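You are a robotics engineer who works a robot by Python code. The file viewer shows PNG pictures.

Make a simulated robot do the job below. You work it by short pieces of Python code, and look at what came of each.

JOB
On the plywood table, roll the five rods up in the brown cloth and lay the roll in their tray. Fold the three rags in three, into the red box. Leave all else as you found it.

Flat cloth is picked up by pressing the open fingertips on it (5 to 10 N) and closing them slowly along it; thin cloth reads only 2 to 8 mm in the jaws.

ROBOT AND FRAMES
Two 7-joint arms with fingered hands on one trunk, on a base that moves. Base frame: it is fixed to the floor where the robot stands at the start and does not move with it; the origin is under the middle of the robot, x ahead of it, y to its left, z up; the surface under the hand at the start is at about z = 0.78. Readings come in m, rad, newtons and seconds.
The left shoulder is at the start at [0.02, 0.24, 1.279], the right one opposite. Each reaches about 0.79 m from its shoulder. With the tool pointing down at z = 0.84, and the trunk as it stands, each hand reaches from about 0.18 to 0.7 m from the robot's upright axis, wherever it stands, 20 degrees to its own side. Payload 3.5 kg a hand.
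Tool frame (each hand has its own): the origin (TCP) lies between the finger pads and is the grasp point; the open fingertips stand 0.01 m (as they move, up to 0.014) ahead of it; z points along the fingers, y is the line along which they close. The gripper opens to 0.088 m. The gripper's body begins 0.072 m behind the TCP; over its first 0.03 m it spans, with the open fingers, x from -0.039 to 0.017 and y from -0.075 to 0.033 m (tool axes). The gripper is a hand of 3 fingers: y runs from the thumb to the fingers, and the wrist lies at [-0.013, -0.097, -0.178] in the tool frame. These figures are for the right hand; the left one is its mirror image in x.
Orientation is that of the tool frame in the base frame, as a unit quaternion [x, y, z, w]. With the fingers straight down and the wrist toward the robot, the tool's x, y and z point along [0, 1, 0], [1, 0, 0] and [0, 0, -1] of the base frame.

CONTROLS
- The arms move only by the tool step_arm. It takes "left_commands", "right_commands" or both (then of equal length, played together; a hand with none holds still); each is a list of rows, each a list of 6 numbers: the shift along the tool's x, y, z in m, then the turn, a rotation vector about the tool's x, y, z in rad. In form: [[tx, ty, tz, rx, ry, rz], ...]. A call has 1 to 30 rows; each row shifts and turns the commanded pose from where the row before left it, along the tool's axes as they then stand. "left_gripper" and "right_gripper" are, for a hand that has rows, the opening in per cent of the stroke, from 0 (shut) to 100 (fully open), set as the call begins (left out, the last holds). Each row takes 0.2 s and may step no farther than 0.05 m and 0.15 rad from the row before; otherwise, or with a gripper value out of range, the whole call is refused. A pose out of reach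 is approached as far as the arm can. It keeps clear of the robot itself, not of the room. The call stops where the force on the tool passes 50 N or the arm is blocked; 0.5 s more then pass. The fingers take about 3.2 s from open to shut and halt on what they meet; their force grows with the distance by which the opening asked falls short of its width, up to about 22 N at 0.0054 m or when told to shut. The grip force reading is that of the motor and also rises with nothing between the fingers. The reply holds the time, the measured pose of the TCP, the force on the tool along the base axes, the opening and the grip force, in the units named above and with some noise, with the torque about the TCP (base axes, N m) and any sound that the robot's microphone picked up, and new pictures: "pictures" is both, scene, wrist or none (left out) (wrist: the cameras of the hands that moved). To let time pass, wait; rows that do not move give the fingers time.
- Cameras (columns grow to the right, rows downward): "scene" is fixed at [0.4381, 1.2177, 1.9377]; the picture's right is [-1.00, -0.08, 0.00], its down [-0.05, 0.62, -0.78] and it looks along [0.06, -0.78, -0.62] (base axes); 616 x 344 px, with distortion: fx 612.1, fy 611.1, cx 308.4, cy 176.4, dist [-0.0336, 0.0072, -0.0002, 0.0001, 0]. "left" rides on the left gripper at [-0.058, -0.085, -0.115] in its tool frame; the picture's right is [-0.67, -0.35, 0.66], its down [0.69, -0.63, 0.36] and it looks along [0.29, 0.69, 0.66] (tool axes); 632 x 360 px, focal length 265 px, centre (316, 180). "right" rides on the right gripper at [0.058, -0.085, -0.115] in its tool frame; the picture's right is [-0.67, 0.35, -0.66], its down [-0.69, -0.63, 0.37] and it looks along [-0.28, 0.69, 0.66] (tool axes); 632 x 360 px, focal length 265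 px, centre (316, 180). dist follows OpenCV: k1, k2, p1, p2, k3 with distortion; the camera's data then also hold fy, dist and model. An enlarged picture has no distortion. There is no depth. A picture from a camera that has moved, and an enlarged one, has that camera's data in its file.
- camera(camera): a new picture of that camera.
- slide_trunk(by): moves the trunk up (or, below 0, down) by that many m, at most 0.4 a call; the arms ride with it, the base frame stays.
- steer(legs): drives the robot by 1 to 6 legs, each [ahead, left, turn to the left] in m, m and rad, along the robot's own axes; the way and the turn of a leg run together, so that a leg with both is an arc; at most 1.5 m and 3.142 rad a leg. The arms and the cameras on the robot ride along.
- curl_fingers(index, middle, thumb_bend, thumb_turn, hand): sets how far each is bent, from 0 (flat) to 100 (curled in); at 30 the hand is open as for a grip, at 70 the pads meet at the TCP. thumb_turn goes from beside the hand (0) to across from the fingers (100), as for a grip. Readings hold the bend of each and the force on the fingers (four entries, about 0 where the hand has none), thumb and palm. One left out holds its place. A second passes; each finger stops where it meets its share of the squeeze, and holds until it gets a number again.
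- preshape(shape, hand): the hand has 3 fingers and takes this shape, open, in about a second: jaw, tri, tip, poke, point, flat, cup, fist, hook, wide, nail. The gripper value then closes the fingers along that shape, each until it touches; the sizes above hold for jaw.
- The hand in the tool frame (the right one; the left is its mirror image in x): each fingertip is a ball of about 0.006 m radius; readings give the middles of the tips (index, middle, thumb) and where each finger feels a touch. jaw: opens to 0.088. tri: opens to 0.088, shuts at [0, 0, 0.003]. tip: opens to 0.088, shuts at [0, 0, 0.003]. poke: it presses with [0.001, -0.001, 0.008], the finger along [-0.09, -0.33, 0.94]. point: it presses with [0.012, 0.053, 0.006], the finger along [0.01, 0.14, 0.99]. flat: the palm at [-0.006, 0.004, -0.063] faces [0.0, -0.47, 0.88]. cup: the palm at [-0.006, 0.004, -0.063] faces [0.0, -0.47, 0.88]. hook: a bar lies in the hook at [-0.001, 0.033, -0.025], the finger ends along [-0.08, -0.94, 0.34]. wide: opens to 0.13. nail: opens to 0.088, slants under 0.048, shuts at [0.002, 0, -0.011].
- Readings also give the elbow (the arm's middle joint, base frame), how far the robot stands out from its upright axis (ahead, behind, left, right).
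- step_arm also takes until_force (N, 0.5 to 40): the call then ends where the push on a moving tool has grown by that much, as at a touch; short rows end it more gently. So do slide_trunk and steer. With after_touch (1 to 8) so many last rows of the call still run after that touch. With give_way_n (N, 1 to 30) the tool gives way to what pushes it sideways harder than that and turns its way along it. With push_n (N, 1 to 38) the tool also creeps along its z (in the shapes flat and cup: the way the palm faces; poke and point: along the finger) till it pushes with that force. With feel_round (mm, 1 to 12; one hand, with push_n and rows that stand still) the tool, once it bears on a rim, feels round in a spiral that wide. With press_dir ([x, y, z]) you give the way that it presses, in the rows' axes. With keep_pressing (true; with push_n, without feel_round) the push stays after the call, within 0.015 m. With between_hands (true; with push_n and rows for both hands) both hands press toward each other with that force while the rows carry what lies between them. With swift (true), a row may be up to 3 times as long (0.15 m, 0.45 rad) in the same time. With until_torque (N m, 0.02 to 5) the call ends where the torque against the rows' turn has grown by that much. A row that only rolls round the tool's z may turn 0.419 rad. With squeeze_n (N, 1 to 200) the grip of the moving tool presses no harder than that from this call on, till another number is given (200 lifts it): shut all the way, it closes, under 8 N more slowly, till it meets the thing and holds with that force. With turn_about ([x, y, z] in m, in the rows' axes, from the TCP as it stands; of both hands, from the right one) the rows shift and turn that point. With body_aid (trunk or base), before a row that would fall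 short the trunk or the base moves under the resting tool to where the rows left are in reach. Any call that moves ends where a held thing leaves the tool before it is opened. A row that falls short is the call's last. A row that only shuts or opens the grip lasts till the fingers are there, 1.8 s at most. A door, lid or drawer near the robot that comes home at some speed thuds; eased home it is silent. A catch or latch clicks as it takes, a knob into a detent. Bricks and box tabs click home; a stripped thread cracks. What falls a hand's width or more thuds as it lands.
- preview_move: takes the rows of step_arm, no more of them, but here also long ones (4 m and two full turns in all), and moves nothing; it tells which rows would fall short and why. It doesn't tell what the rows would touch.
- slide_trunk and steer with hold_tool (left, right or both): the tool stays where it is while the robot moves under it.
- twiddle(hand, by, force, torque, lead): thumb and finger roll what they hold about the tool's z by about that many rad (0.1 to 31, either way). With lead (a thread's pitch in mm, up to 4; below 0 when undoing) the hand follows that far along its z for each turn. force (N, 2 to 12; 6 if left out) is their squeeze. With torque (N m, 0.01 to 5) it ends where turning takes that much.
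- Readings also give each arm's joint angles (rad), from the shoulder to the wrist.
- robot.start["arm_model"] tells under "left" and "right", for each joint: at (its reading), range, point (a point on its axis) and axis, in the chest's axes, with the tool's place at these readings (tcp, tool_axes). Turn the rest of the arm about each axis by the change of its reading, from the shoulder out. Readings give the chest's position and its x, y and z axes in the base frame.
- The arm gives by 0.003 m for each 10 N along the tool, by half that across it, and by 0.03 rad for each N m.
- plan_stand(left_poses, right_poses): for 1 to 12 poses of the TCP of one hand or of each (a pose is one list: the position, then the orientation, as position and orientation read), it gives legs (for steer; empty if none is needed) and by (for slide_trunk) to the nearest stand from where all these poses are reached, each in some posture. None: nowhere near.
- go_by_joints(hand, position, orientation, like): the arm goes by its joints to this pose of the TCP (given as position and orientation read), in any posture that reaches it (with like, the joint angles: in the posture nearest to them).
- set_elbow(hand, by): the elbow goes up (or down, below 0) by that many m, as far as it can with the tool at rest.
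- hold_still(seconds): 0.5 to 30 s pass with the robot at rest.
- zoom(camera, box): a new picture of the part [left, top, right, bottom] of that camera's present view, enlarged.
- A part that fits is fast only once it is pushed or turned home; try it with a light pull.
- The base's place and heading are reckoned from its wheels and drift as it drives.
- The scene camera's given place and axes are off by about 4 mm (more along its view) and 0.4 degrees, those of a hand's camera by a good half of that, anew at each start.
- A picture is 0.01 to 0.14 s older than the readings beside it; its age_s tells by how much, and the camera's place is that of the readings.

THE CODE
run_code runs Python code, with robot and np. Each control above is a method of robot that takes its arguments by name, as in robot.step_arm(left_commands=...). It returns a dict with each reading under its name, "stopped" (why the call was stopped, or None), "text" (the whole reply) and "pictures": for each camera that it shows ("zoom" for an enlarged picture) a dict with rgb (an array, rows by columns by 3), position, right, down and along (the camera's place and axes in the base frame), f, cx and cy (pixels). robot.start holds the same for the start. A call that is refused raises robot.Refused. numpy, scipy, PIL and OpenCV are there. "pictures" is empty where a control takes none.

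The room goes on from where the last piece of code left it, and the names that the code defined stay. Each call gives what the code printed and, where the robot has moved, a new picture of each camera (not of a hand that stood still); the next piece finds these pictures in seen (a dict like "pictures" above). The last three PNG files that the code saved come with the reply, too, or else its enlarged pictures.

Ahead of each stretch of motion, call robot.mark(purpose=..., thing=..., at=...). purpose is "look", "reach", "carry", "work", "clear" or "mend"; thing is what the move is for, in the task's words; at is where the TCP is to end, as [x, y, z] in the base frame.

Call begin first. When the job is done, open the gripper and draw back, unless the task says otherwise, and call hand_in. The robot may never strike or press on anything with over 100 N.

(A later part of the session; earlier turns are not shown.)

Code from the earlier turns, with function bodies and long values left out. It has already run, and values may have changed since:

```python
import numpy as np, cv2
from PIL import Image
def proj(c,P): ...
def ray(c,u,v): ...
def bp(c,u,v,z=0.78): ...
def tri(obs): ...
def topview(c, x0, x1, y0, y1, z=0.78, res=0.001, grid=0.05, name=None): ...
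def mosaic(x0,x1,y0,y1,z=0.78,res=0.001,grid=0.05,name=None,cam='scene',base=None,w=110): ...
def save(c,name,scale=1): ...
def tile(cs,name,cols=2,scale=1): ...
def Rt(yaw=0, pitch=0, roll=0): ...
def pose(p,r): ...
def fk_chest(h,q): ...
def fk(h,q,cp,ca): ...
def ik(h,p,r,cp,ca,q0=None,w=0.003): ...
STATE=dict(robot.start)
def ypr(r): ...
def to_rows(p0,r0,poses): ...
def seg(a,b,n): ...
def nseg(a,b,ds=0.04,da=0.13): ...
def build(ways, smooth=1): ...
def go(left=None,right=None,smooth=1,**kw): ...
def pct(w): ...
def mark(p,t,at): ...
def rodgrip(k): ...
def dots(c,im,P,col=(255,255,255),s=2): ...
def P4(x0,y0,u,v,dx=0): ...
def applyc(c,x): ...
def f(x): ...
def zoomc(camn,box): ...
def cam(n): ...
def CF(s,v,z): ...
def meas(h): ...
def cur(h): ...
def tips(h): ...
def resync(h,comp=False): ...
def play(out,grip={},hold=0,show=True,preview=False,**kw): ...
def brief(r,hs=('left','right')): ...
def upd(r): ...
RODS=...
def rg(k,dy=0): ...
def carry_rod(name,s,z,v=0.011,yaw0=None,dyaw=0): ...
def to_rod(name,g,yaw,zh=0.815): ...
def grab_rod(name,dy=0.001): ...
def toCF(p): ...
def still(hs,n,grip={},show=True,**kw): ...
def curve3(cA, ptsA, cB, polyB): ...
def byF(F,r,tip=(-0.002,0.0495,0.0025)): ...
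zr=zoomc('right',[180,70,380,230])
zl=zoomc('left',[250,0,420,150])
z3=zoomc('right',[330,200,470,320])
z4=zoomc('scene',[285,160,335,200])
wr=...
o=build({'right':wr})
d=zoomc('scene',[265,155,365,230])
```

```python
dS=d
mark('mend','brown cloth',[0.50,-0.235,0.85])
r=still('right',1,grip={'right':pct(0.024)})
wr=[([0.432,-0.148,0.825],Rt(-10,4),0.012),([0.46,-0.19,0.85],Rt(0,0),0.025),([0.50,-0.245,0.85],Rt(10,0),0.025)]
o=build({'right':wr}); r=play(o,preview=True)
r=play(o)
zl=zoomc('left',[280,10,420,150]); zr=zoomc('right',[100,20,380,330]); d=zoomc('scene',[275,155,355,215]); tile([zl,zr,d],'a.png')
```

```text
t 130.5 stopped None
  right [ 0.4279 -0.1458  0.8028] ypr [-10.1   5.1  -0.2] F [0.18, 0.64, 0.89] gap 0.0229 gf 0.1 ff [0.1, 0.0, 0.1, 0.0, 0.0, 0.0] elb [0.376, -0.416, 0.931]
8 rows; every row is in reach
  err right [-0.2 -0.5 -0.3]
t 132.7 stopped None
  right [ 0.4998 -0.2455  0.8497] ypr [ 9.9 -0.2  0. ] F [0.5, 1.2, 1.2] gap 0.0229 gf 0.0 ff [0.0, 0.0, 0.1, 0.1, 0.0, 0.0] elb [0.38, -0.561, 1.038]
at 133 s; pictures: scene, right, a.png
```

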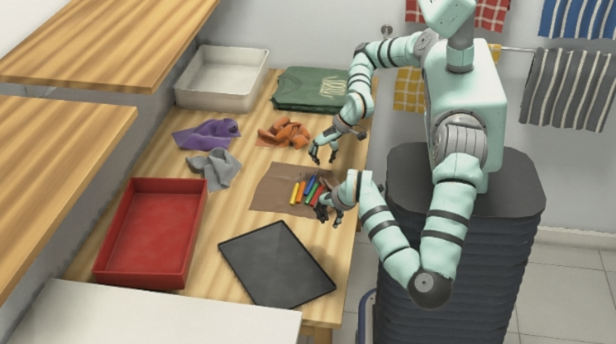

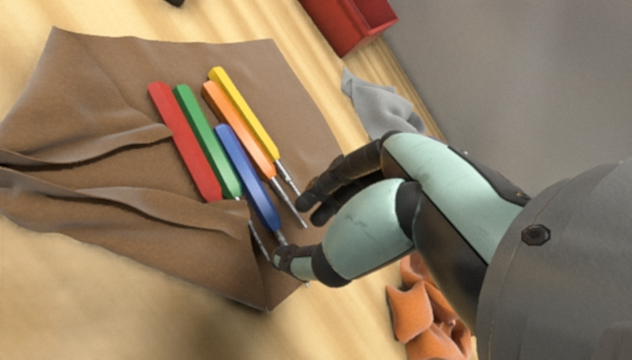

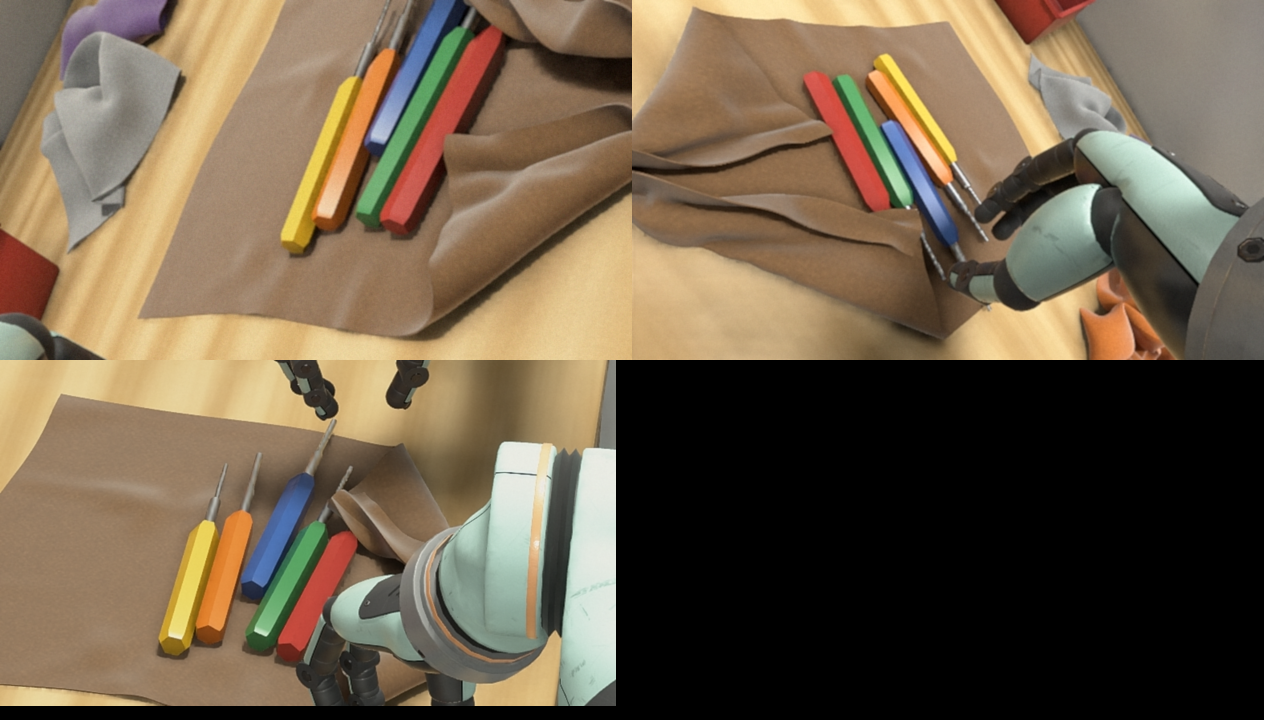

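```python
cR=cam('right')
a=topview(cR,0.38,0.66,-0.33,-0.03,z=0.788,res=0.0004,grid=0.02)
Image.fromarray(a).save('a.png')
z1=zoomc('right',[150,170,290,260]); z2=zoomc('scene',[305,170,340,195]); z3=zoomc('right',[80,90,200,180]); z4=zoomc('left',[350,0,470,110]); tile([z1,z2,z3,z4],'b.png')
```

```text
at 133 s; pictures: a.png, b.png
```

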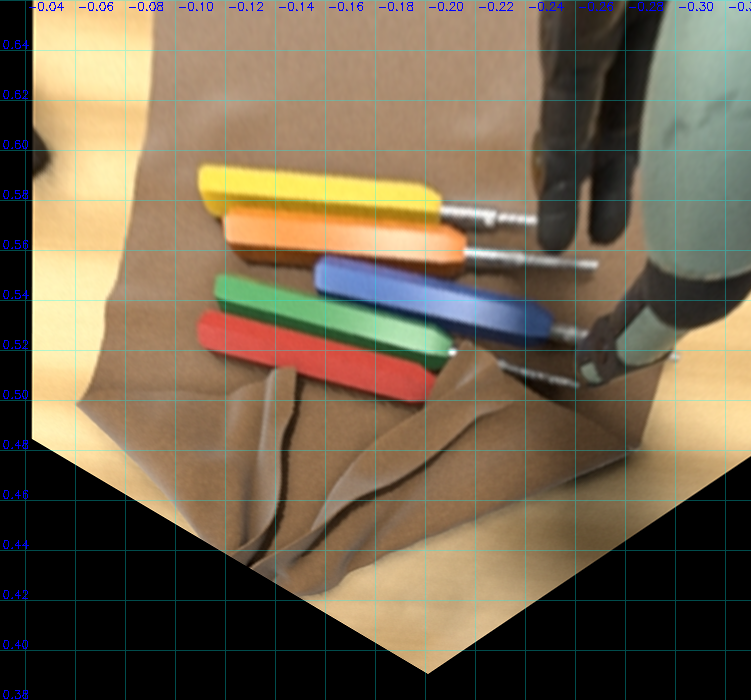

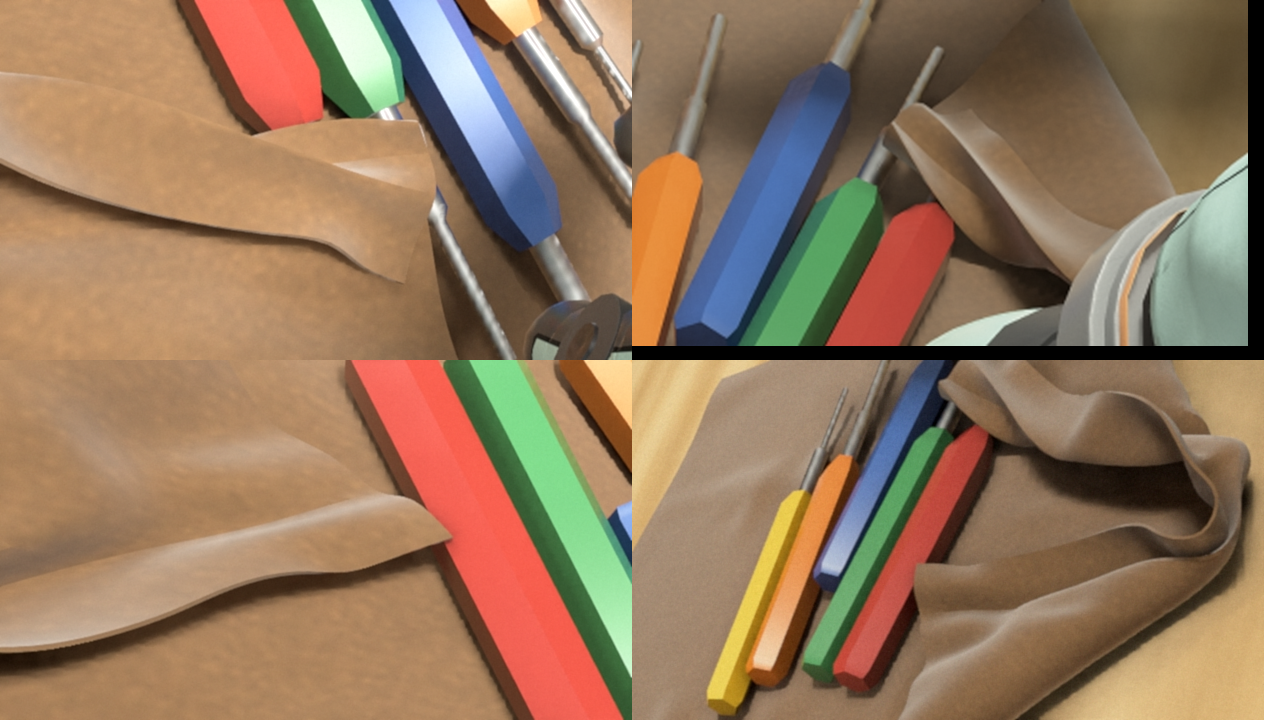

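```python
print('L corner',tri([(z3,452,180),(z4,283,204)]))
print('L crease end',tri([(z3,388,134),(z4,288,250)]))
print('R corner',tri([(z1,403,282),(z2,340,110)]))
print('R crest end',tri([(z1,433,190),(z2,290,103)]))
print('R low fold',tri([(z1,418,121),(z2,252,143)]))
print('L edge'); curve3(z3,[(350,211),(250,220),(120,270),(10,290)],z4,[(283,204),(330,203),(400,190),(450,172),(490,166),(540,178)])
print('R free edge'); curve3(z1,[(320,240),(200,222),(100,200),(5,162)],z2,[(340,110),(365,140),(395,170),(430,212),(470,232)])
print('R crest'); curve3(z1,[(330,165),(200,112),(100,82),(5,72)],z2,[(290,103),(320,140),(355,185),(400,240),(440,280)])
```

```text
L corner (array([ 0.514 , -0.1489,  0.7883]), [np.float64(0.0009), np.float64(0.0009)])
L crease end (array([ 0.513 , -0.1354,  0.7819]), [np.float64(0.0), np.float64(0.0)])
R corner (array([ 0.4968, -0.2352,  0.7931]), [np.float64(0.0004), np.float64(0.0004)])
R crest end (array([ 0.5074, -0.2258,  0.8018]), [np.float64(0.0005), np.float64(0.0005)])
R low fold (array([ 0.5153, -0.2149,  0.7992]), [np.float64(0.001), np.float64(0.001)])
L edge
   (350, 211) [ 0.4964 -0.1463  0.7858] 0.1
   (250, 220) [ 0.4822 -0.1423  0.7882] 0.1
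   (120, 270) [ 0.4639 -0.1421  0.7888] 0.0
   (10, 290) [ 0.4523 -0.1396  0.79  ] 0.1
R free edge
   (320, 240) [ 0.4895 -0.22    0.796 ] 0.2
   (200, 222) [ 0.478  -0.2057  0.7934] 0.3
   (100, 200) [ 0.4687 -0.1942  0.795 ] 0.3
   (5, 162) [ 0.461  -0.183   0.8004] 25.4
R crest
   (330, 165) [ 0.4974 -0.2114  0.7998] 0.3
   (200, 112) [ 0.4865 -0.1922  0.8   ] 0.3
   (100, 82) [ 0.4785 -0.1803  0.799 ] 0.2
   (5, 72) [ 0.47   -0.1719  0.7974] 8.8
at 133 s; pictures: none, as the robot has not moved
```

```python
tgt=np.array([0.483,-0.198,0.7945])
wr=[([0.488,-0.212,0.835],Rt(50,0),0.02),([0.483,-0.198,0.815],Rt(62,0),0.012),(tgt,Rt(62,0),0.008)]
o=build({'right':wr}); r=play(o,preview=True)
if 'every row' in r['text']:
    mark('mend','brown cloth',tgt)
    r=play(o,grip={'right':pct(0.028)})
    r=still('right',8,grip={'right':0},squeeze_n=10)
    print(STATE['right_fingertips'])
    zl=zoomc('left',[330,0,500,130]); zr=zoomc('right',[200,150,380,330]); tile([zl,zr],'a.png')
```

```text
12 rows; every row is in reach
  err right [-0.4 -0.2  0.3]
t 135.6 stopped None
  right [ 0.4826 -0.1982  0.7948] ypr [61.9  0.1  0. ] F [-0.5, 0.6, 0.9] gap 0.027 gf 0.2 ff [0.0, 0.1, 0.1, 0.0, 0.0, 0.0] elb [0.399, -0.559, 1.064]
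t 138.8 stopped None
  right [ 0.4825 -0.1982  0.795 ] ypr [61.9  0.1  0. ] F [-0.44, 0.56, 0.91] gap 0.0 gf 10.2 ff [0.0, 0.0, 0.1, 0.0, 0.0, 0.0] elb [0.399, -0.559, 1.064]
[[0.0067, 0.0012, 0.0032], [-0.0104, 0.0006, 0.0038], [-0.0005, -0.005, 0.0038]]
at 139 s; pictures: scene, right, a.png
```

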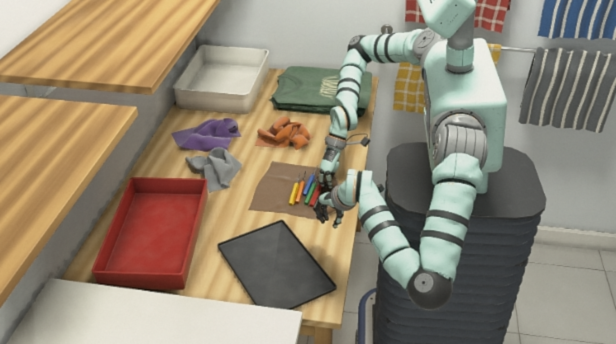

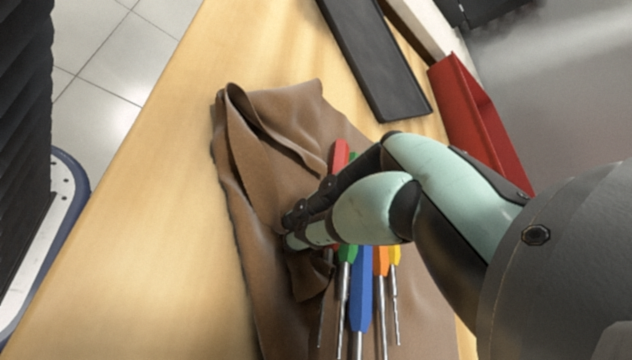

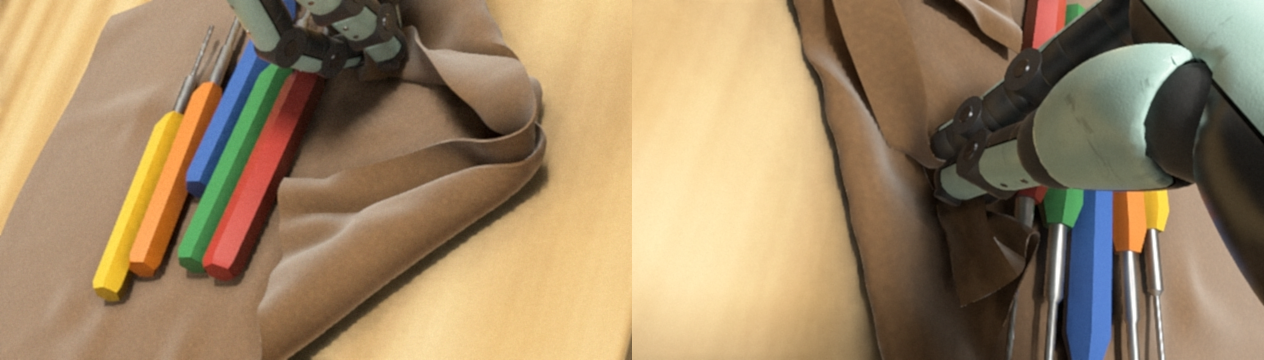

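```python
resync('left')
wr=[([0.479,-0.203,0.818],Rt(58,-3),0.012),([0.452,-0.222,0.832],Rt(45,-8),0.014),([0.422,-0.236,0.818],Rt(32,-14),0.014),([0.412,-0.239,0.800],Rt(28,-15),0.01)]
wl=[([0.475,0.04,0.872],Rt(-45)),([0.487,-0.03,0.855],Rt(-65)),([0.488,-0.11,0.835],Rt(-85)),([0.488,-0.132,0.815],Rt(-90))]
o=build({'left':wl,'right':wr}); r=play(o,preview=True)
if 'every row' in r['text']:
    mark('mend','brown cloth',wr[-1][0])
    r=play(o,grip={'left':pct(0.027)})
    d=zoomc('scene',[285,160,365,220]); zl=zoomc('left',[250,150,430,330]); tile([d,zl],'a.png')
```

```text
12 rows; every row is in reach
  err left [ 0.4  0.  -0.3]
  err right [-1.   0.7 -0.7]
t 142.4 stopped None
  left [ 0.4884 -0.132   0.8147] ypr [-89.8  -0.1  -0.1] F [1.1, 0.6, 1.3] gap 0.0271 gf 0.0 ff [0.0, 0.0, 0.1, 0.1, 0.0, 0.0] elb [0.378, 0.222, 0.949]
  right [ 0.411  -0.2383  0.7993] ypr [ 28.1 -15.1  -0.1] F [0.2, 0.1, 0.5] gap 0.0 gf 10.0 ff [0.0, 0.0, 0.1, 0.1, 0.0, 0.1] elb [0.388, -0.555, 1.038]
at 143 s; pictures: scene, right, left, a.png
```

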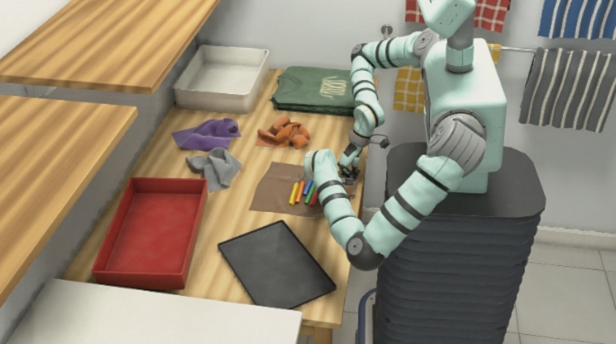

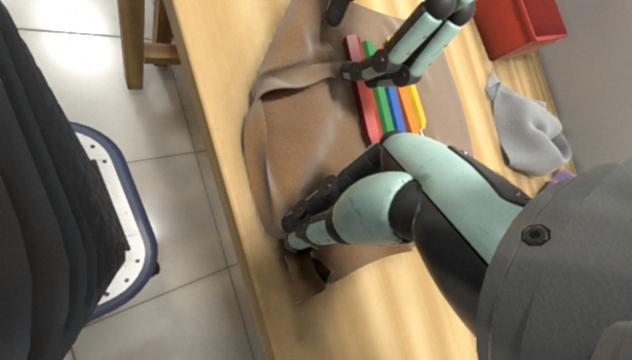

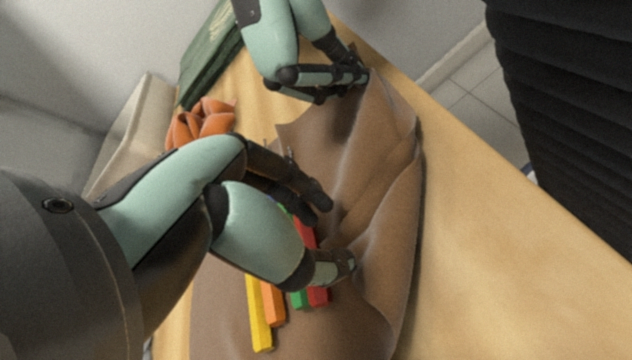

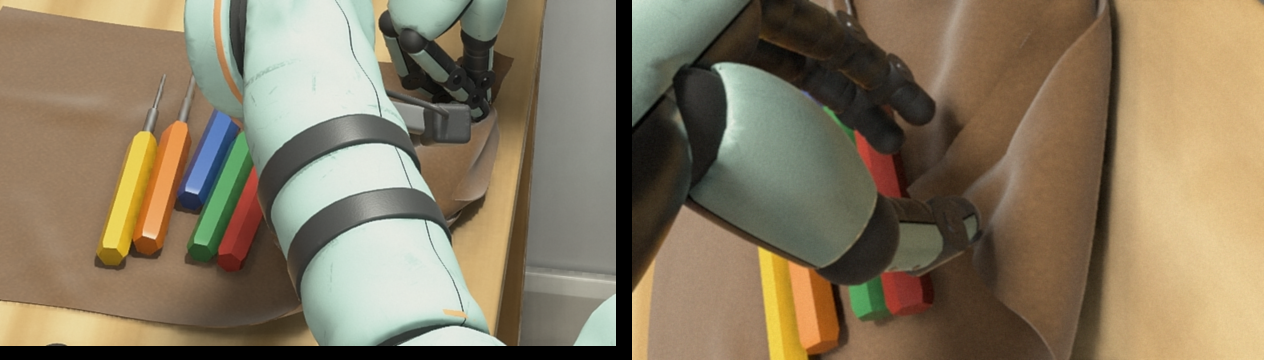

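```python
cR=seen['right']
print(bp(zl,276,190,0.788),bp(zl,340,120,0.788),bp(zl,400,70,0.79),bp(cR,330,68,0.788),bp(cR,290,88,0.79))
tgt=np.array([0.489,-0.133,0.7918])
mark('mend','brown cloth',tgt)
r=go(left=[(tgt+[0,0,0.008],Rt(-90),0.008),(tgt,Rt(-90),0.004)],smooth=0)
r=still('left',8,grip={'left':0},squeeze_n=10)
print(STATE['left_fingertips'])
zl=zoomc('left',[250,150,430,330]); zr=zoomc('right',[240,0,420,150]); tile([zl,zr],'a.png')
```

```text
[ 0.513  -0.1453  0.788 ] [ 0.4792 -0.1489  0.788 ] [ 0.4527 -0.1461  0.79  ] [ 0.4905 -0.1392  0.788 ] [ 0.4461 -0.1521  0.79  ]
  err left [ 0.  -0.9 -0.2]
t 143.6 stopped None
  left [ 0.489  -0.1339  0.7916] ypr [-89.8  -0.1  -0.1] F [-1.4, -1.2, 0.4] gap 0.0271 gf 0.0 ff [0.1, 0.0, 0.1, 0.0, 0.0, 0.1] elb [0.37, 0.218, 0.94]
t 147.0 stopped None
  left [ 0.4889 -0.1333  0.7919] ypr [-89.8  -0.1  -0.1] F [-1.36, -1.74, 1.15] gap 0.0 gf 10.6 ff [0.0, 0.0, 0.0, 0.1, 0.0, 0.0] elb [0.37, 0.218, 0.941]
[[-0.003, 0.0011, 0.0031], [0.0102, 0.0, 0.0039], [0.001, -0.0097, 0.003]]
at 147 s; pictures: scene, left, a.png
```

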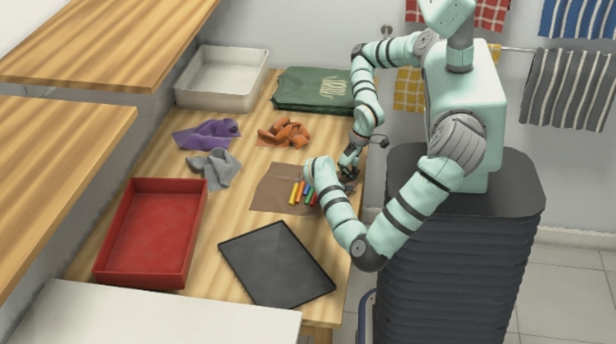

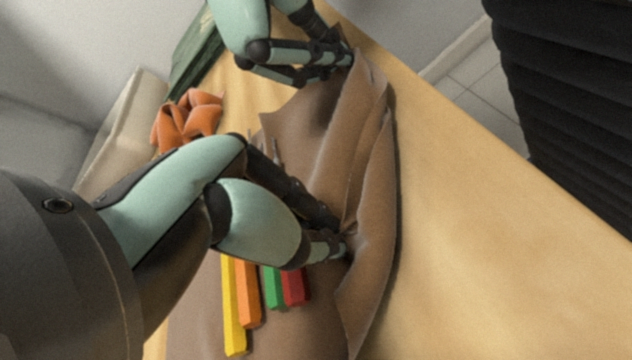

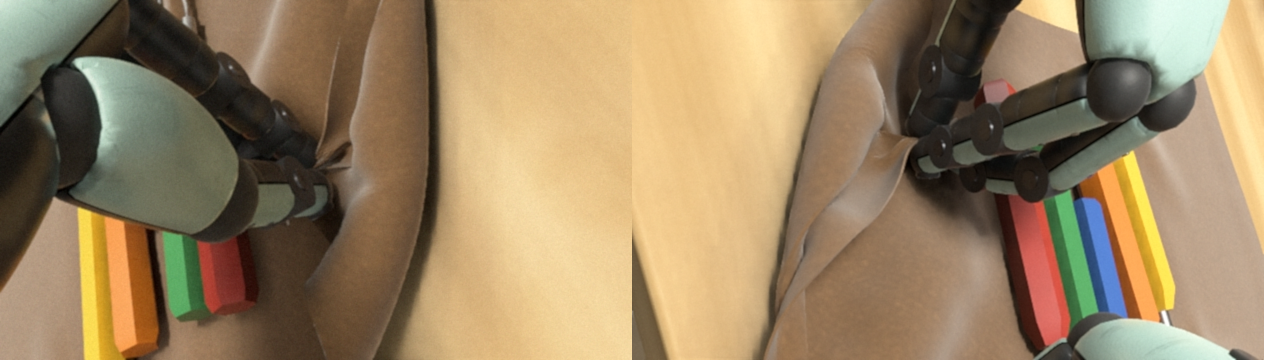

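```python
wl=[([0.486,-0.129,0.815],Rt(-86,-3),0.012),([0.460,-0.095,0.832],Rt(-68,-8),0.014),([0.428,-0.072,0.818],Rt(-48,-14),0.014),([0.418,-0.069,0.800],Rt(-42,-15),0.01)]
o=build({'left':wl}); r=play(o,preview=True)
if 'every row' in r['text']:
    mark('mend','brown cloth',wl[-1][0])
    r=play(o)
```

```text
12 rows; every row is in reach
  err left [-0.9 -1.9  0.3]
t 150.2 stopped None
  left [ 0.4171 -0.0709  0.8003] ypr [-41.7 -14.8  -0.1] F [0.2, -7.3, 1.6] gap 0.0 gf 9.8 ff [0.0, 0.1, 0.1, 0.0, 0.1, 0.0] elb [0.329, 0.243, 0.925]
at 150 s; pictures: scene, left
```

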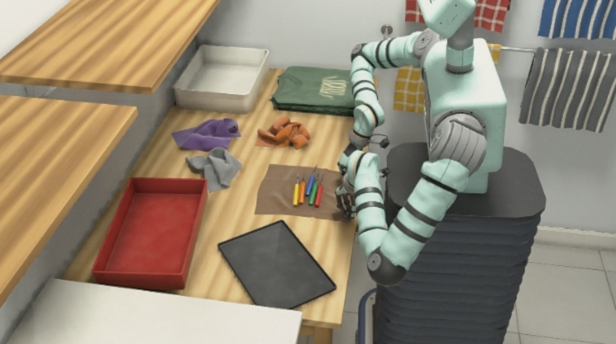

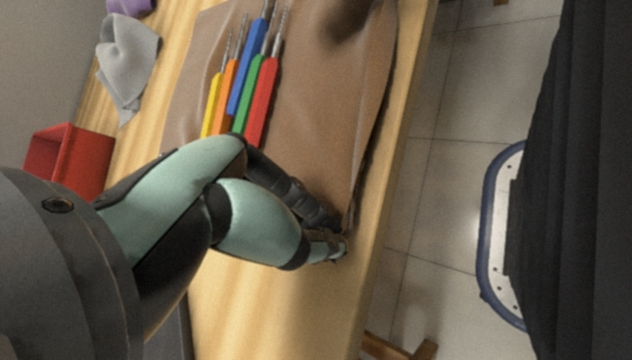

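```python
mark('clear','brown cloth',[0.54,-0.10,0.85])
r=still(['left','right'],1,grip={'left':pct(0.022),'right':pct(0.022)})
resync('left');resync('right')
pl,rl=cur('left');pr,rr=cur('right')
wl=[(pl+[0.003,0,0.025],rl,0.012),([0.47,-0.085,0.85],Rt(-28,-5),0.025),([0.555,-0.14,0.84],Rt(-8,0),0.025)]
wr=[(pr+[0.003,0,0.025],rr),([0.45,-0.29,0.85],Rt(25,-8)),([0.52,-0.36,0.875],Rt(25,0))]
o=build({'left':wl,'right':wr}); r=play(o,preview=True)
if 'every row' in r['text']:
    mark('reach','yellow rod',wl[-1][0])
    r=play(o)
    a=topview(cam('right'),0.37,0.72,-0.33,-0.02,z=0.7885,res=0.0005,grid=0.02); b=topview(cam('left'),0.37,0.72,-0.33,-0.02,z=0.7885,res=0.0005,grid=0.02); tile([b,a],'a.png')
```

```text
t 152.8 stopped None
  left [ 0.4161 -0.0727  0.7995] ypr [-41.2 -14.9  -0.4] F [0.91, -1.77, 0.82] gap 0.0229 gf 0.0 ff [0.1, 0.1, 0.1, 0.1, 0.0, 0.0] elb [0.328, 0.241, 0.923]
  right [ 0.411  -0.236   0.8003] ypr [ 28.  -15.1   0.1] F [0.09, -0.02, 0.46] gap 0.0213 gf 0.1 ff [0.0, 0.0, 0.0, 0.0, 0.0, 0.1] elb [0.3889, -0.554, 1.038]
11 rows; every row is in reach
  err left [0.7 0.5 0.3]
  err right [ 0.5 -3.3  0.3]
t 155.8 stopped None
  left [ 0.5557 -0.1395  0.8403] ypr [-9.1  0.   0.4] F [2.5, 1.3, 0.8] gap 0.0229 gf 0.1 ff [0.1, 0.0, 0.0, 0.1, 0.1, 0.1] elb [0.374, 0.145, 0.924]
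  right [ 0.5205 -0.3633  0.8753] ypr [25.   0.1  0.1] F [0.2, -0.8, 0.3] gap 0.0226 gf 0.0 ff [0.1, 0.1, 0.0, 0.1, 0.1, 0.1] elb [0.248, -0.633, 1.047]
at 156 s; pictures: scene, right, left, a.png
```

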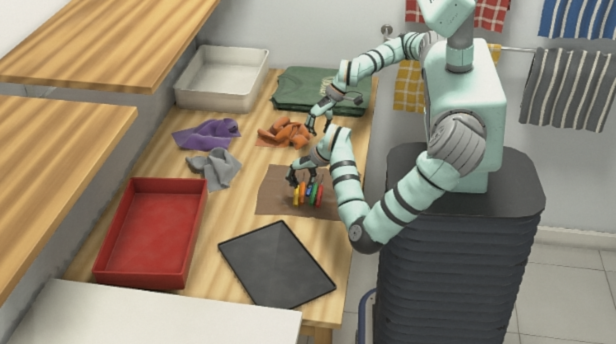

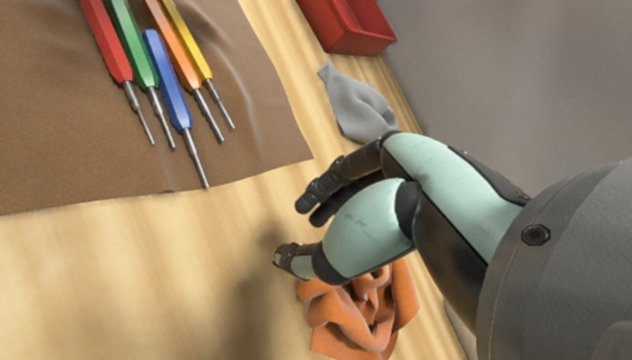

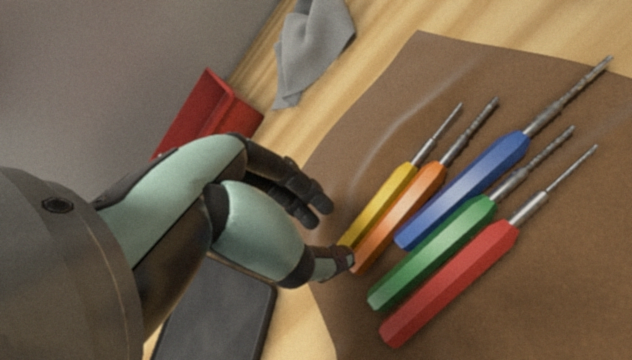

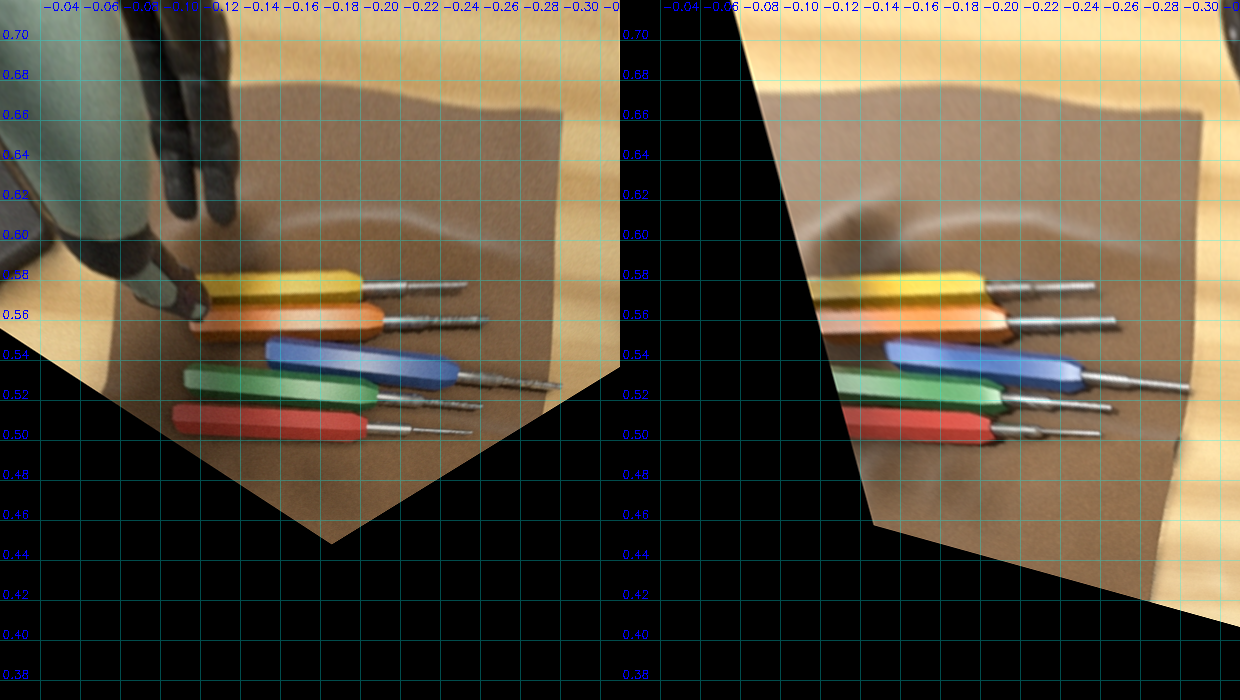

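```python
cL,cR=cam('left'),cam('right')
print('right edge',bp(cR,0,216,0.781),bp(cR,100,201,0.781),bp(cR,206,188,0.781),bp(cR,314,159,0.781),bp(cL,417,31,0.781),bp(cL,631,79,0.781))
print('left edge',bp(cL,310,288,0.781),bp(cL,335,358,0.781))
b=mosaic(0.34,0.72,-0.33,-0.02,z=0.781,res=0.0005,grid=0.02,w=100,name='a.png')
for k,(t,s) in {'red':((596,145),(514,224)),'green':((572,127),(491,199)),'blue':((611,57),(526,134)),'orange':((496,98),(443,164)),'yellow':((461,104),(414,165))}.items():
    RODS[k]=(bp(cL,*t,0.7885)*[1,1,0],bp(cL,*s,0.7885)*[1,1,0]); print(k,RODS[k],rg(k))
```

```text
right edge [ 0.4193 -0.2826  0.781 ] [ 0.4606 -0.2894  0.781 ] [ 0.529  -0.3031  0.781 ] [ 0.6728 -0.3112  0.781 ] [ 0.6716 -0.3049  0.781 ] [ 0.5151 -0.2953  0.781 ]
left edge [ 0.5794 -0.0729  0.781 ] [ 0.5274 -0.0644  0.781 ]
red (array([ 0.504 , -0.2556,  0.    ]), array([ 0.5053, -0.204 ,  0.    ])) (array([ 0.5063, -0.1615,  0.    ]), np.float64(-1.445394047925717))
green (array([ 0.517 , -0.2603,  0.    ]), array([ 0.5217, -0.2088,  0.    ])) (array([ 0.5255, -0.1664,  0.    ]), np.float64(-5.140675661323229))
blue (array([ 0.5264, -0.3   ,  0.    ]), array([ 0.5317, -0.2489,  0.    ])) (array([ 0.536 , -0.2066,  0.    ]), np.float64(-5.8680051287540635))
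orange (array([ 0.5604, -0.2632,  0.    ]), array([ 0.558, -0.212,  0.   ])) (array([ 0.556 , -0.1695,  0.    ]), np.float64(2.6606992426709724))
yellow (array([ 0.5775, -0.2525,  0.    ]), array([ 0.5746, -0.2012,  0.    ])) (array([ 0.5722, -0.1588,  0.    ]), np.float64(3.250601836199408))
at 156 s; pictures: a.png
```

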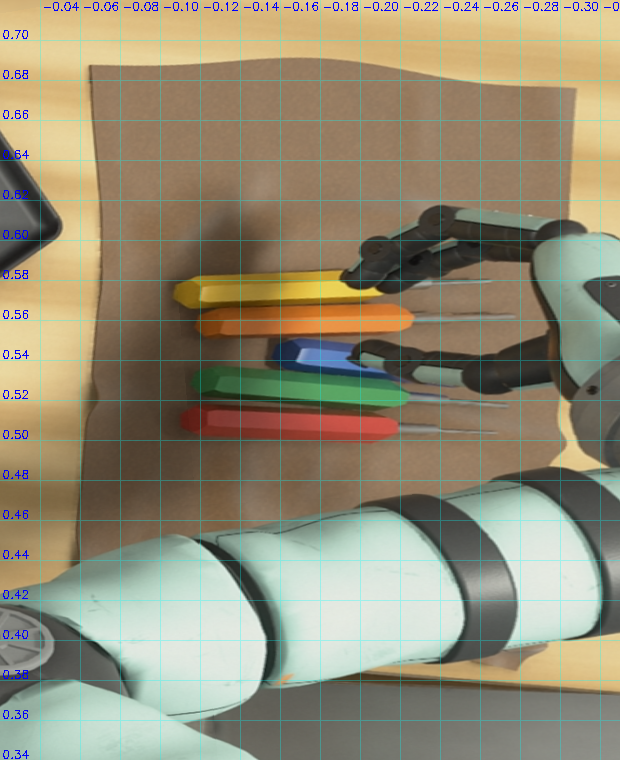

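```python
CU=np.array([np.cos(np.radians(-4)),np.sin(np.radians(-4)),0]);CV=np.array([-CU[1],CU[0],0]);CO=np.array([0.395,-0.174,0])
def rg2(k,dy=0,a=0.060):
    t,s=RODS[k]; d=(t-s)/np.linalg.norm(t-s); n=np.array([-d[1],d[0],0])
    return s-d*a+n*dy, np.degrees(np.arctan2(d[1],d[0]))+90
def ycen(h):
    ft=np.array(STATE[h+'_fingertips']); return (ft[:2,1].mean()+ft[2,1])/2
g,yaw=rg2('red',-0.006)
mark('reach','red rod',g+[0,0,0.793])
r=go(left=[(g+[0.004,0,0.828],Rt(yaw),0.02),(g+[0,0,0.81],Rt(yaw),0.01)])
r=go(left=[(g+[0,0,0.800],Rt(yaw),0.005),(g+[-0.003,0,0.793],Rt(yaw),0.004)],smooth=0,until_force=6)
r=still('left',1,grip={'left':pct(0.006)},squeeze_n=10)
print(STATE['left_fingertips'],ycen('left'))
```

```text
err left [0.8 1.5 0.4]
t 157.3 stopped None
  left [ 0.5016 -0.1424  0.8104] ypr [-2.3  0.3  0.3] F [0.2, -1.9, 0.3] gap 0.0229 gf 0.1 ff [0.1, 0.0, 0.1, 0.0, 0.0, 0.0] elb [0.33, 0.136, 0.897]
  err left [1.6 1.7 3.3]
t 158.8 stopped stopped in row 4 (left hand): the force on the tool changed by as much as was asked; the commanded pose now lies on the row's line, as far along as the tool got
  left [ 0.4994 -0.1422  0.7963] ypr [-2.3  0.6  0.4] F [-0.8, 0.8, 2.5] gap 0.0229 gf 0.0 ff [0.0, 3.1, 0.0, 0.2, 0.0, 0.0] elb [0.333, 0.143, 0.898]
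  >> stopped in row 4 (left hand): the force on the tool changed by as much as was asked; the commanded pose now lies on the row's line, as far along as the tool got
t 160.3 stopped None
  left [ 0.4998 -0.142   0.7969] ypr [-2.3  0.4  0.4] F [-0.81, 0.34, 3.2] gap 0.0112 gf 4.9 ff [1.9, 4.3, 0.1, 0.1, 3.6, 0.1] elb [0.333, 0.143, 0.899]
[[-0.0048, 0.0104, 0.0027], [0.0089, 0.009, 0.0032], [-0.0001, -0.0116, 0.0019]] -0.0009499999999999995
at 160 s; pictures: scene, left
```

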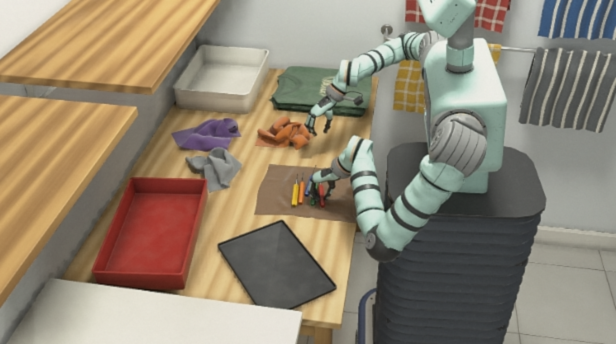

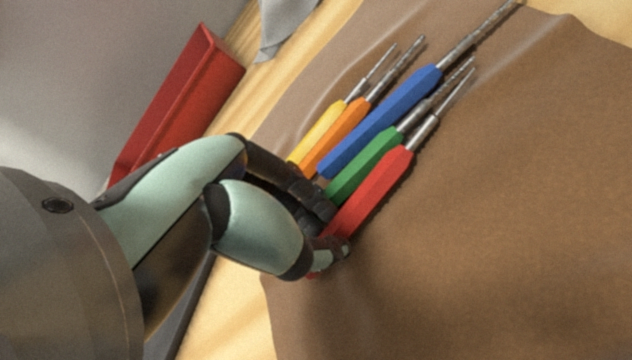

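```python
r=still('left',2)
resync('left',True)
p,rr=cur('left')
tgt=CF(0.073,0.060,0.7985)
mark('carry','red rod',tgt)
r=go(left=[(p+[-0.003,0,0.010],rr,0.005),(CF(0.078,0.055,0.808),Rt(-4),0.012),(tgt+[0,0,0.002],Rt(-4),0.006)])
cL=cam('left'); print(STATE['left_fingertips'])
topview(cL,0.42,0.60,-0.30,-0.06,z=0.792,res=0.0004,grid=0.02,name='a.png');
```

```text
t 161.1 stopped None
  left [ 0.4999 -0.1419  0.7968] ypr [-2.3  0.4  0.4] F [-0.65, 0.46, 3.32] gap 0.0112 gf 4.9 ff [2.1, 3.9, 0.1, 0.1, 3.8, 0.1] elb [0.333, 0.143, 0.899]
  err left [ 17.9 -16.7   5.8]
t 162.2 stopped stopped in row 5 (left hand): the held thing left the tool; the commanded pose is now the measured one
  left [ 0.4899 -0.1359  0.8063] ypr [-2.8  0.2  0.2] F [-0.7, 0.0, -1.0] gap 0.0073 gf 0.0 ff [0.0, 0.0, 0.0, 0.0, 0.0, 0.1] elb [0.324, 0.146, 0.894]
  >> stopped in row 5 (left hand): the held thing left the tool; the commanded pose is now the measured one
[[-0.0051, 0.0087, 0.0028], [0.0093, 0.0076, 0.0027], [0.0001, -0.0084, 0.0027]]
at 162 s; pictures: scene, left, a.png
```

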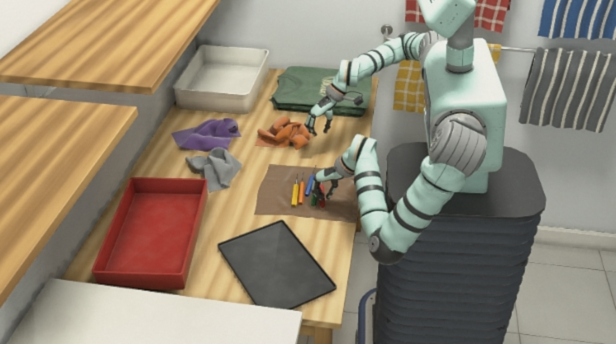

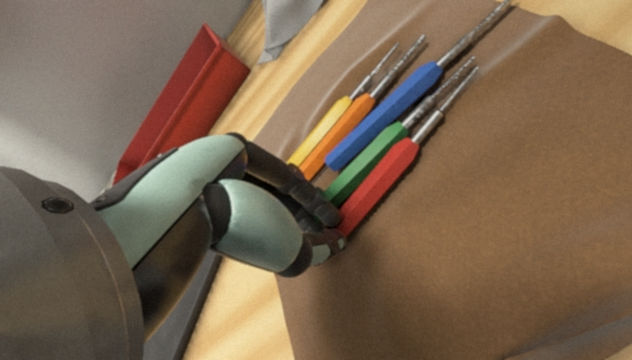

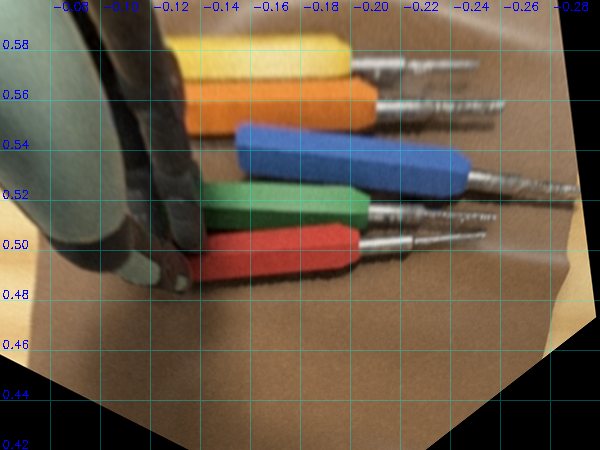

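```python
resync('left')
mark('mend','red rod',[0.481,-0.143,0.7925])
r=go(left=[([0.491,-0.143,0.808],Rt(2),0.004),([0.491,-0.143,0.808],Rt(2),0.004),([0.491,-0.143,0.808],Rt(2),0.004),([0.490,-0.143,0.799],Rt(2),0.004),([0.481,-0.143,0.7925],Rt(1),0.003)],grip={'left':pct(0.024)},smooth=0)
r=still('left',1,grip={'left':pct(0.003)},squeeze_n=10)
print(STATE['left_fingertips'])
topview(cam('left'),0.42,0.60,-0.30,-0.06,z=0.7885,res=0.0004,grid=0.02,name='a.png');
```

```text
err left [ 0.8 -0.1  0.6]
t 164.8 stopped None
  left [ 0.4818 -0.1431  0.7931] ypr [1.1 0.1 0.2] F [1.1, 0.9, 0.7] gap 0.0223 gf 0.1 ff [0.0, 0.0, 0.1, 0.1, 0.0, 0.0] elb [0.311, 0.133, 0.887]
t 166.3 stopped None
  left [ 0.4815 -0.143   0.7927] ypr [1.1 0.  0.2] F [0.98, 0.77, 0.99] gap 0.0109 gf 10.7 ff [6.0, 2.8, 0.0, 0.0, 8.9, 0.1] elb [0.31, 0.133, 0.887]
[[-0.0056, 0.013, 0.003], [0.0098, 0.0117, 0.0028], [0.001, -0.0112, 0.002]]
at 166 s; pictures: scene, left, a.png
```

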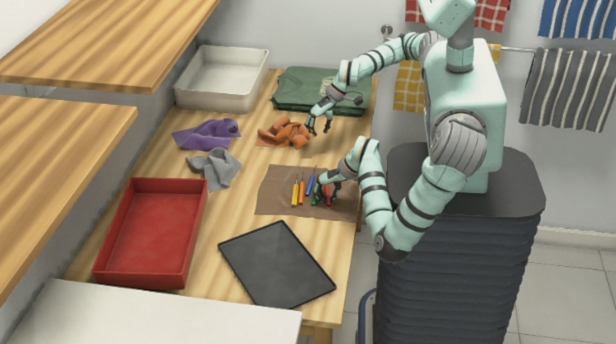

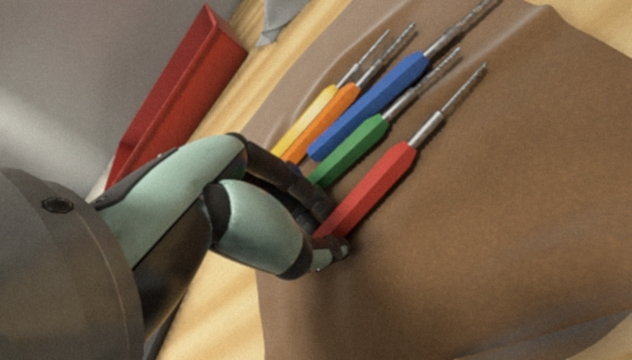

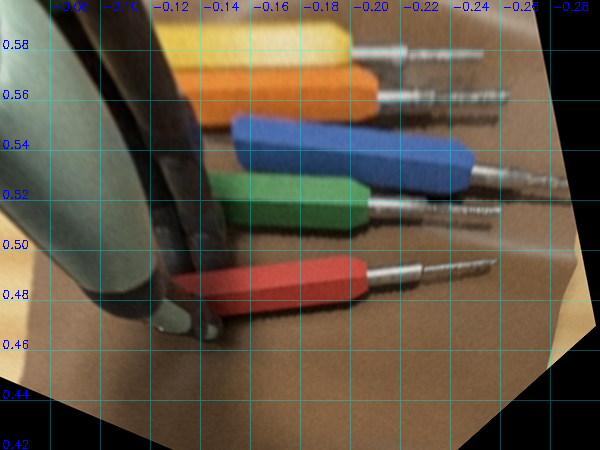

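```python
p,rr=cur('left')
tgt=CF(0.0725,0.064,0.7935)
mark('carry','red rod',tgt)
r=go(left=[(p+[-0.002,0.002,0.008],Rt(0),0.005),(tgt+[0,0,0.007],Rt(-9.5),0.012),(tgt,Rt(-9.5),0.004)])
r=still('left',1,grip={'left':pct(0.022)})
RODS['green']=(np.array([0.516,-0.260,0]),np.array([0.518,-0.2075,0]))
g,yaw=rg2('green',0); print(g,yaw)
resync('right')
wl=[(tgt+[0,0,0.022],Rt(-9.5),0.012),([0.48,-0.06,0.85],Rt(-22)),([0.52,0.03,0.865],Rt(-45)),([0.53,0.04,0.865],Rt(-50))]
wr=[([0.525,-0.355,0.872],Rt(35)),([0.54,-0.31,0.865],Rt(75)),([0.53,-0.20,0.845],Rt(140)),(g+[0,0,0.825],Rt(yaw+180))]
o=build({'left':wl,'right':wr}); r=play(o,preview=True)
```

```text
err left [ 0.7 -0.3  0.2]
t 168.2 stopped None
  left [ 0.4725 -0.1155  0.7937] ypr [-9.7  0.1  0.1] F [0.7, 1.0, -0.7] gap 0.0109 gf 9.7 ff [5.7, 2.8, 0.1, 0.0, 8.7, 0.0] elb [0.325, 0.188, 0.902]
t 169.7 stopped None
  left [ 0.4726 -0.1154  0.7938] ypr [-9.7  0.2  0. ] F [0.6, 0.92, -0.6] gap 0.0186 gf 0.0 ff [0.0, 0.0, 0.0, 0.0, 0.0, 0.1] elb [0.325, 0.188, 0.902]
[ 0.5203 -0.1475  0.    ] -2.181641403551467
23 rows; every row is in reach
at 170 s; pictures: scene, left
```

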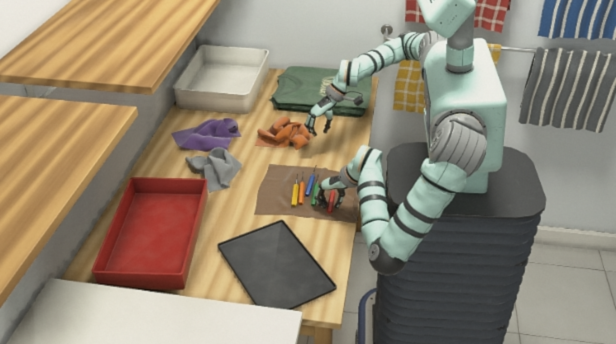

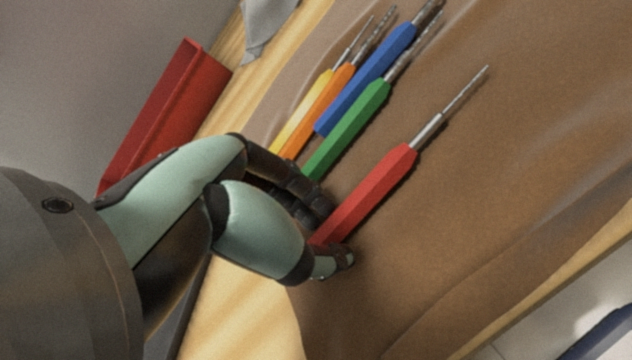

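```python
g,yaw=rg2('green',0,0.065)
wr[-1]=(g+[0,0,0.818],Rt(yaw+180))
mark('reach','green rod',wr[-1][0])
r=go(left=wl,right=wr)
cR=cam('right'); topview(cR,0.42,0.60,-0.30,-0.06,z=0.7885,res=0.0004,grid=0.02,name='a.png'); print(tips('right'),STATE['right_joint angles'])
```

```text
err left [0.2 0.7 0.3]
  err right [ 0.3  0.6 -0.5]
t 175.5 stopped None
  left [0.5302 0.0407 0.8653] ypr [-50.2   0.1   0.1] F [0.0, -0.1, 2.2] gap 0.0186 gf 0.1 ff [0.0, 0.1, 0.0, 0.0, 0.0, 0.0] elb [0.326, 0.368, 1.055]
  right [ 0.5208 -0.1419  0.8175] ypr [177.7   0.1  -0.1] F [0.8, -0.6, 0.6] gap 0.0226 gf 0.1 ff [0.0, 0.0, 0.1, 0.1, 0.1, 0.0] elb [0.468, -0.379, 1.0311]
[[ 0.5046 -0.1463  0.8147]
 [ 0.5042 -0.1321  0.8142]
 [ 0.538  -0.1428  0.8146]] [1.152, 0.347, -1.136, 1.307, 2.436, -2.187, -1.18]
at 176 s; pictures: scene, right, left, a.png
```

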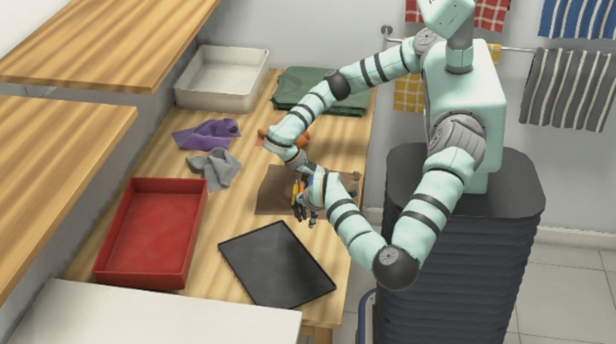

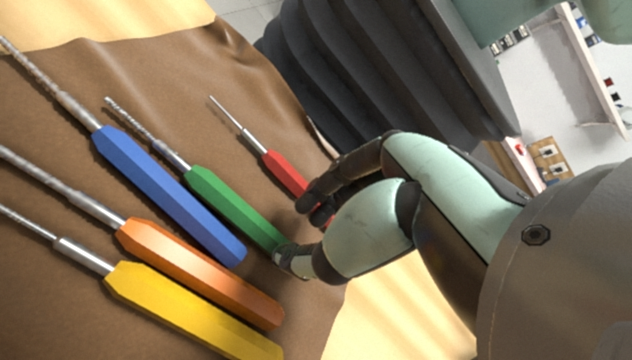

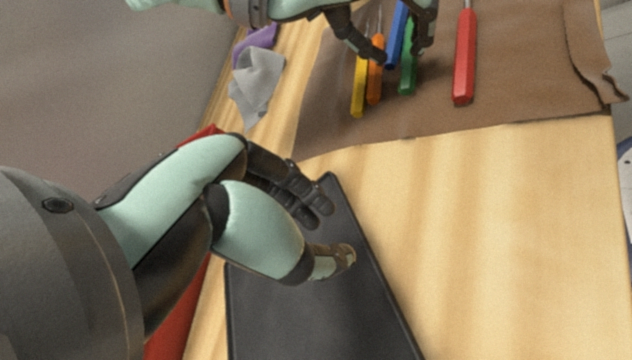

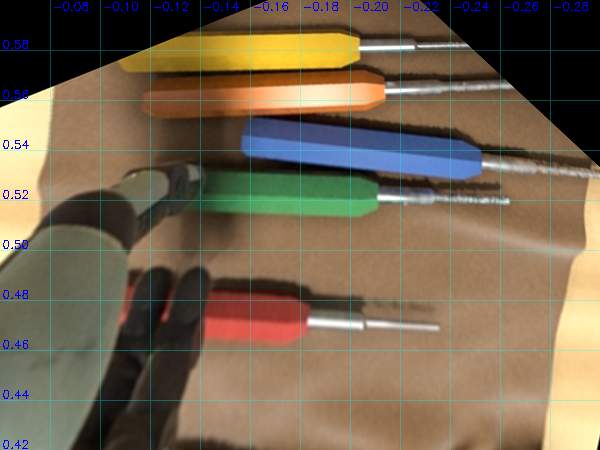

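```python
tgt=np.array([0.522,-0.1425,0.7925])
mark('reach','green rod',tgt)
r=go(right=[(tgt+[0,0,0.010],Rt(178),0.008),(tgt,Rt(178),0.005)],smooth=0,until_force=6)
r=still('right',1,grip={'right':pct(0.003)},squeeze_n=10)
print(STATE['right_fingertips'])
if STATE['right_finger_gap']>0.008 and STATE['right_gripper_force']>8:
    p,rr=cur('right'); t2=CF(0.089,-0.067,0.803)
    w=[(p+[-0.002,0,0.014],rr,0.007),([0.518,-0.155,0.835],Rt(165),0.02,0.14),([0.51,-0.21,0.84],Rt(90),0.04,0.145),(t2+[0,0,0.02],Rt(2),0.04,0.145),(t2,Rt(-4),0.01)]
    o=build({'right':w}); r=play(o,preview=True)
    if 'every row' in r['text']:
        mark('carry','green rod',t2); r=play(o)
        topview(cam('right'),0.42,0.60,-0.30,-0.06,z=0.7885+0.0105,res=0.0004,grid=0.02,name='a.png')
```

```text
err right [0.2 0.5 0.2]
t 176.9 stopped None
  right [ 0.5222 -0.142   0.7927] ypr [177.7   0.2   0. ] F [-0.4, 0.4, 1.3] gap 0.0226 gf 0.0 ff [0.0, 0.0, 0.1, 0.1, 0.1, 0.0] elb [0.461, -0.371, 1.018]
t 178.0 stopped None
  right [ 0.5223 -0.142   0.7928] ypr [177.7   0.2   0. ] F [-0.4, 0.39, 1.47] gap 0.0122 gf 10.3 ff [5.1, 3.2, 0.0, 0.0, 8.4, 0.0] elb [0.461, -0.371, 1.018]
[[0.0049, 0.0111, 0.0027], [-0.0101, 0.0126, 0.003], [-0.0004, -0.0112, 0.0019]]
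28 rows; every row is in reach
  err right [-0.  -0.1  0.7]
t 184.1 stopped None
  right [ 0.4791 -0.2471  0.8037] ypr [-3.8  0.2 -0.1] F [0.0, -0.2, 0.4] gap 0.0129 gf 10.3 ff [5.7, 3.0, 0.1, 0.1, 9.0, 0.0] elb [0.224, -0.476, 0.888]
at 184 s; pictures: scene, right, a.png
```

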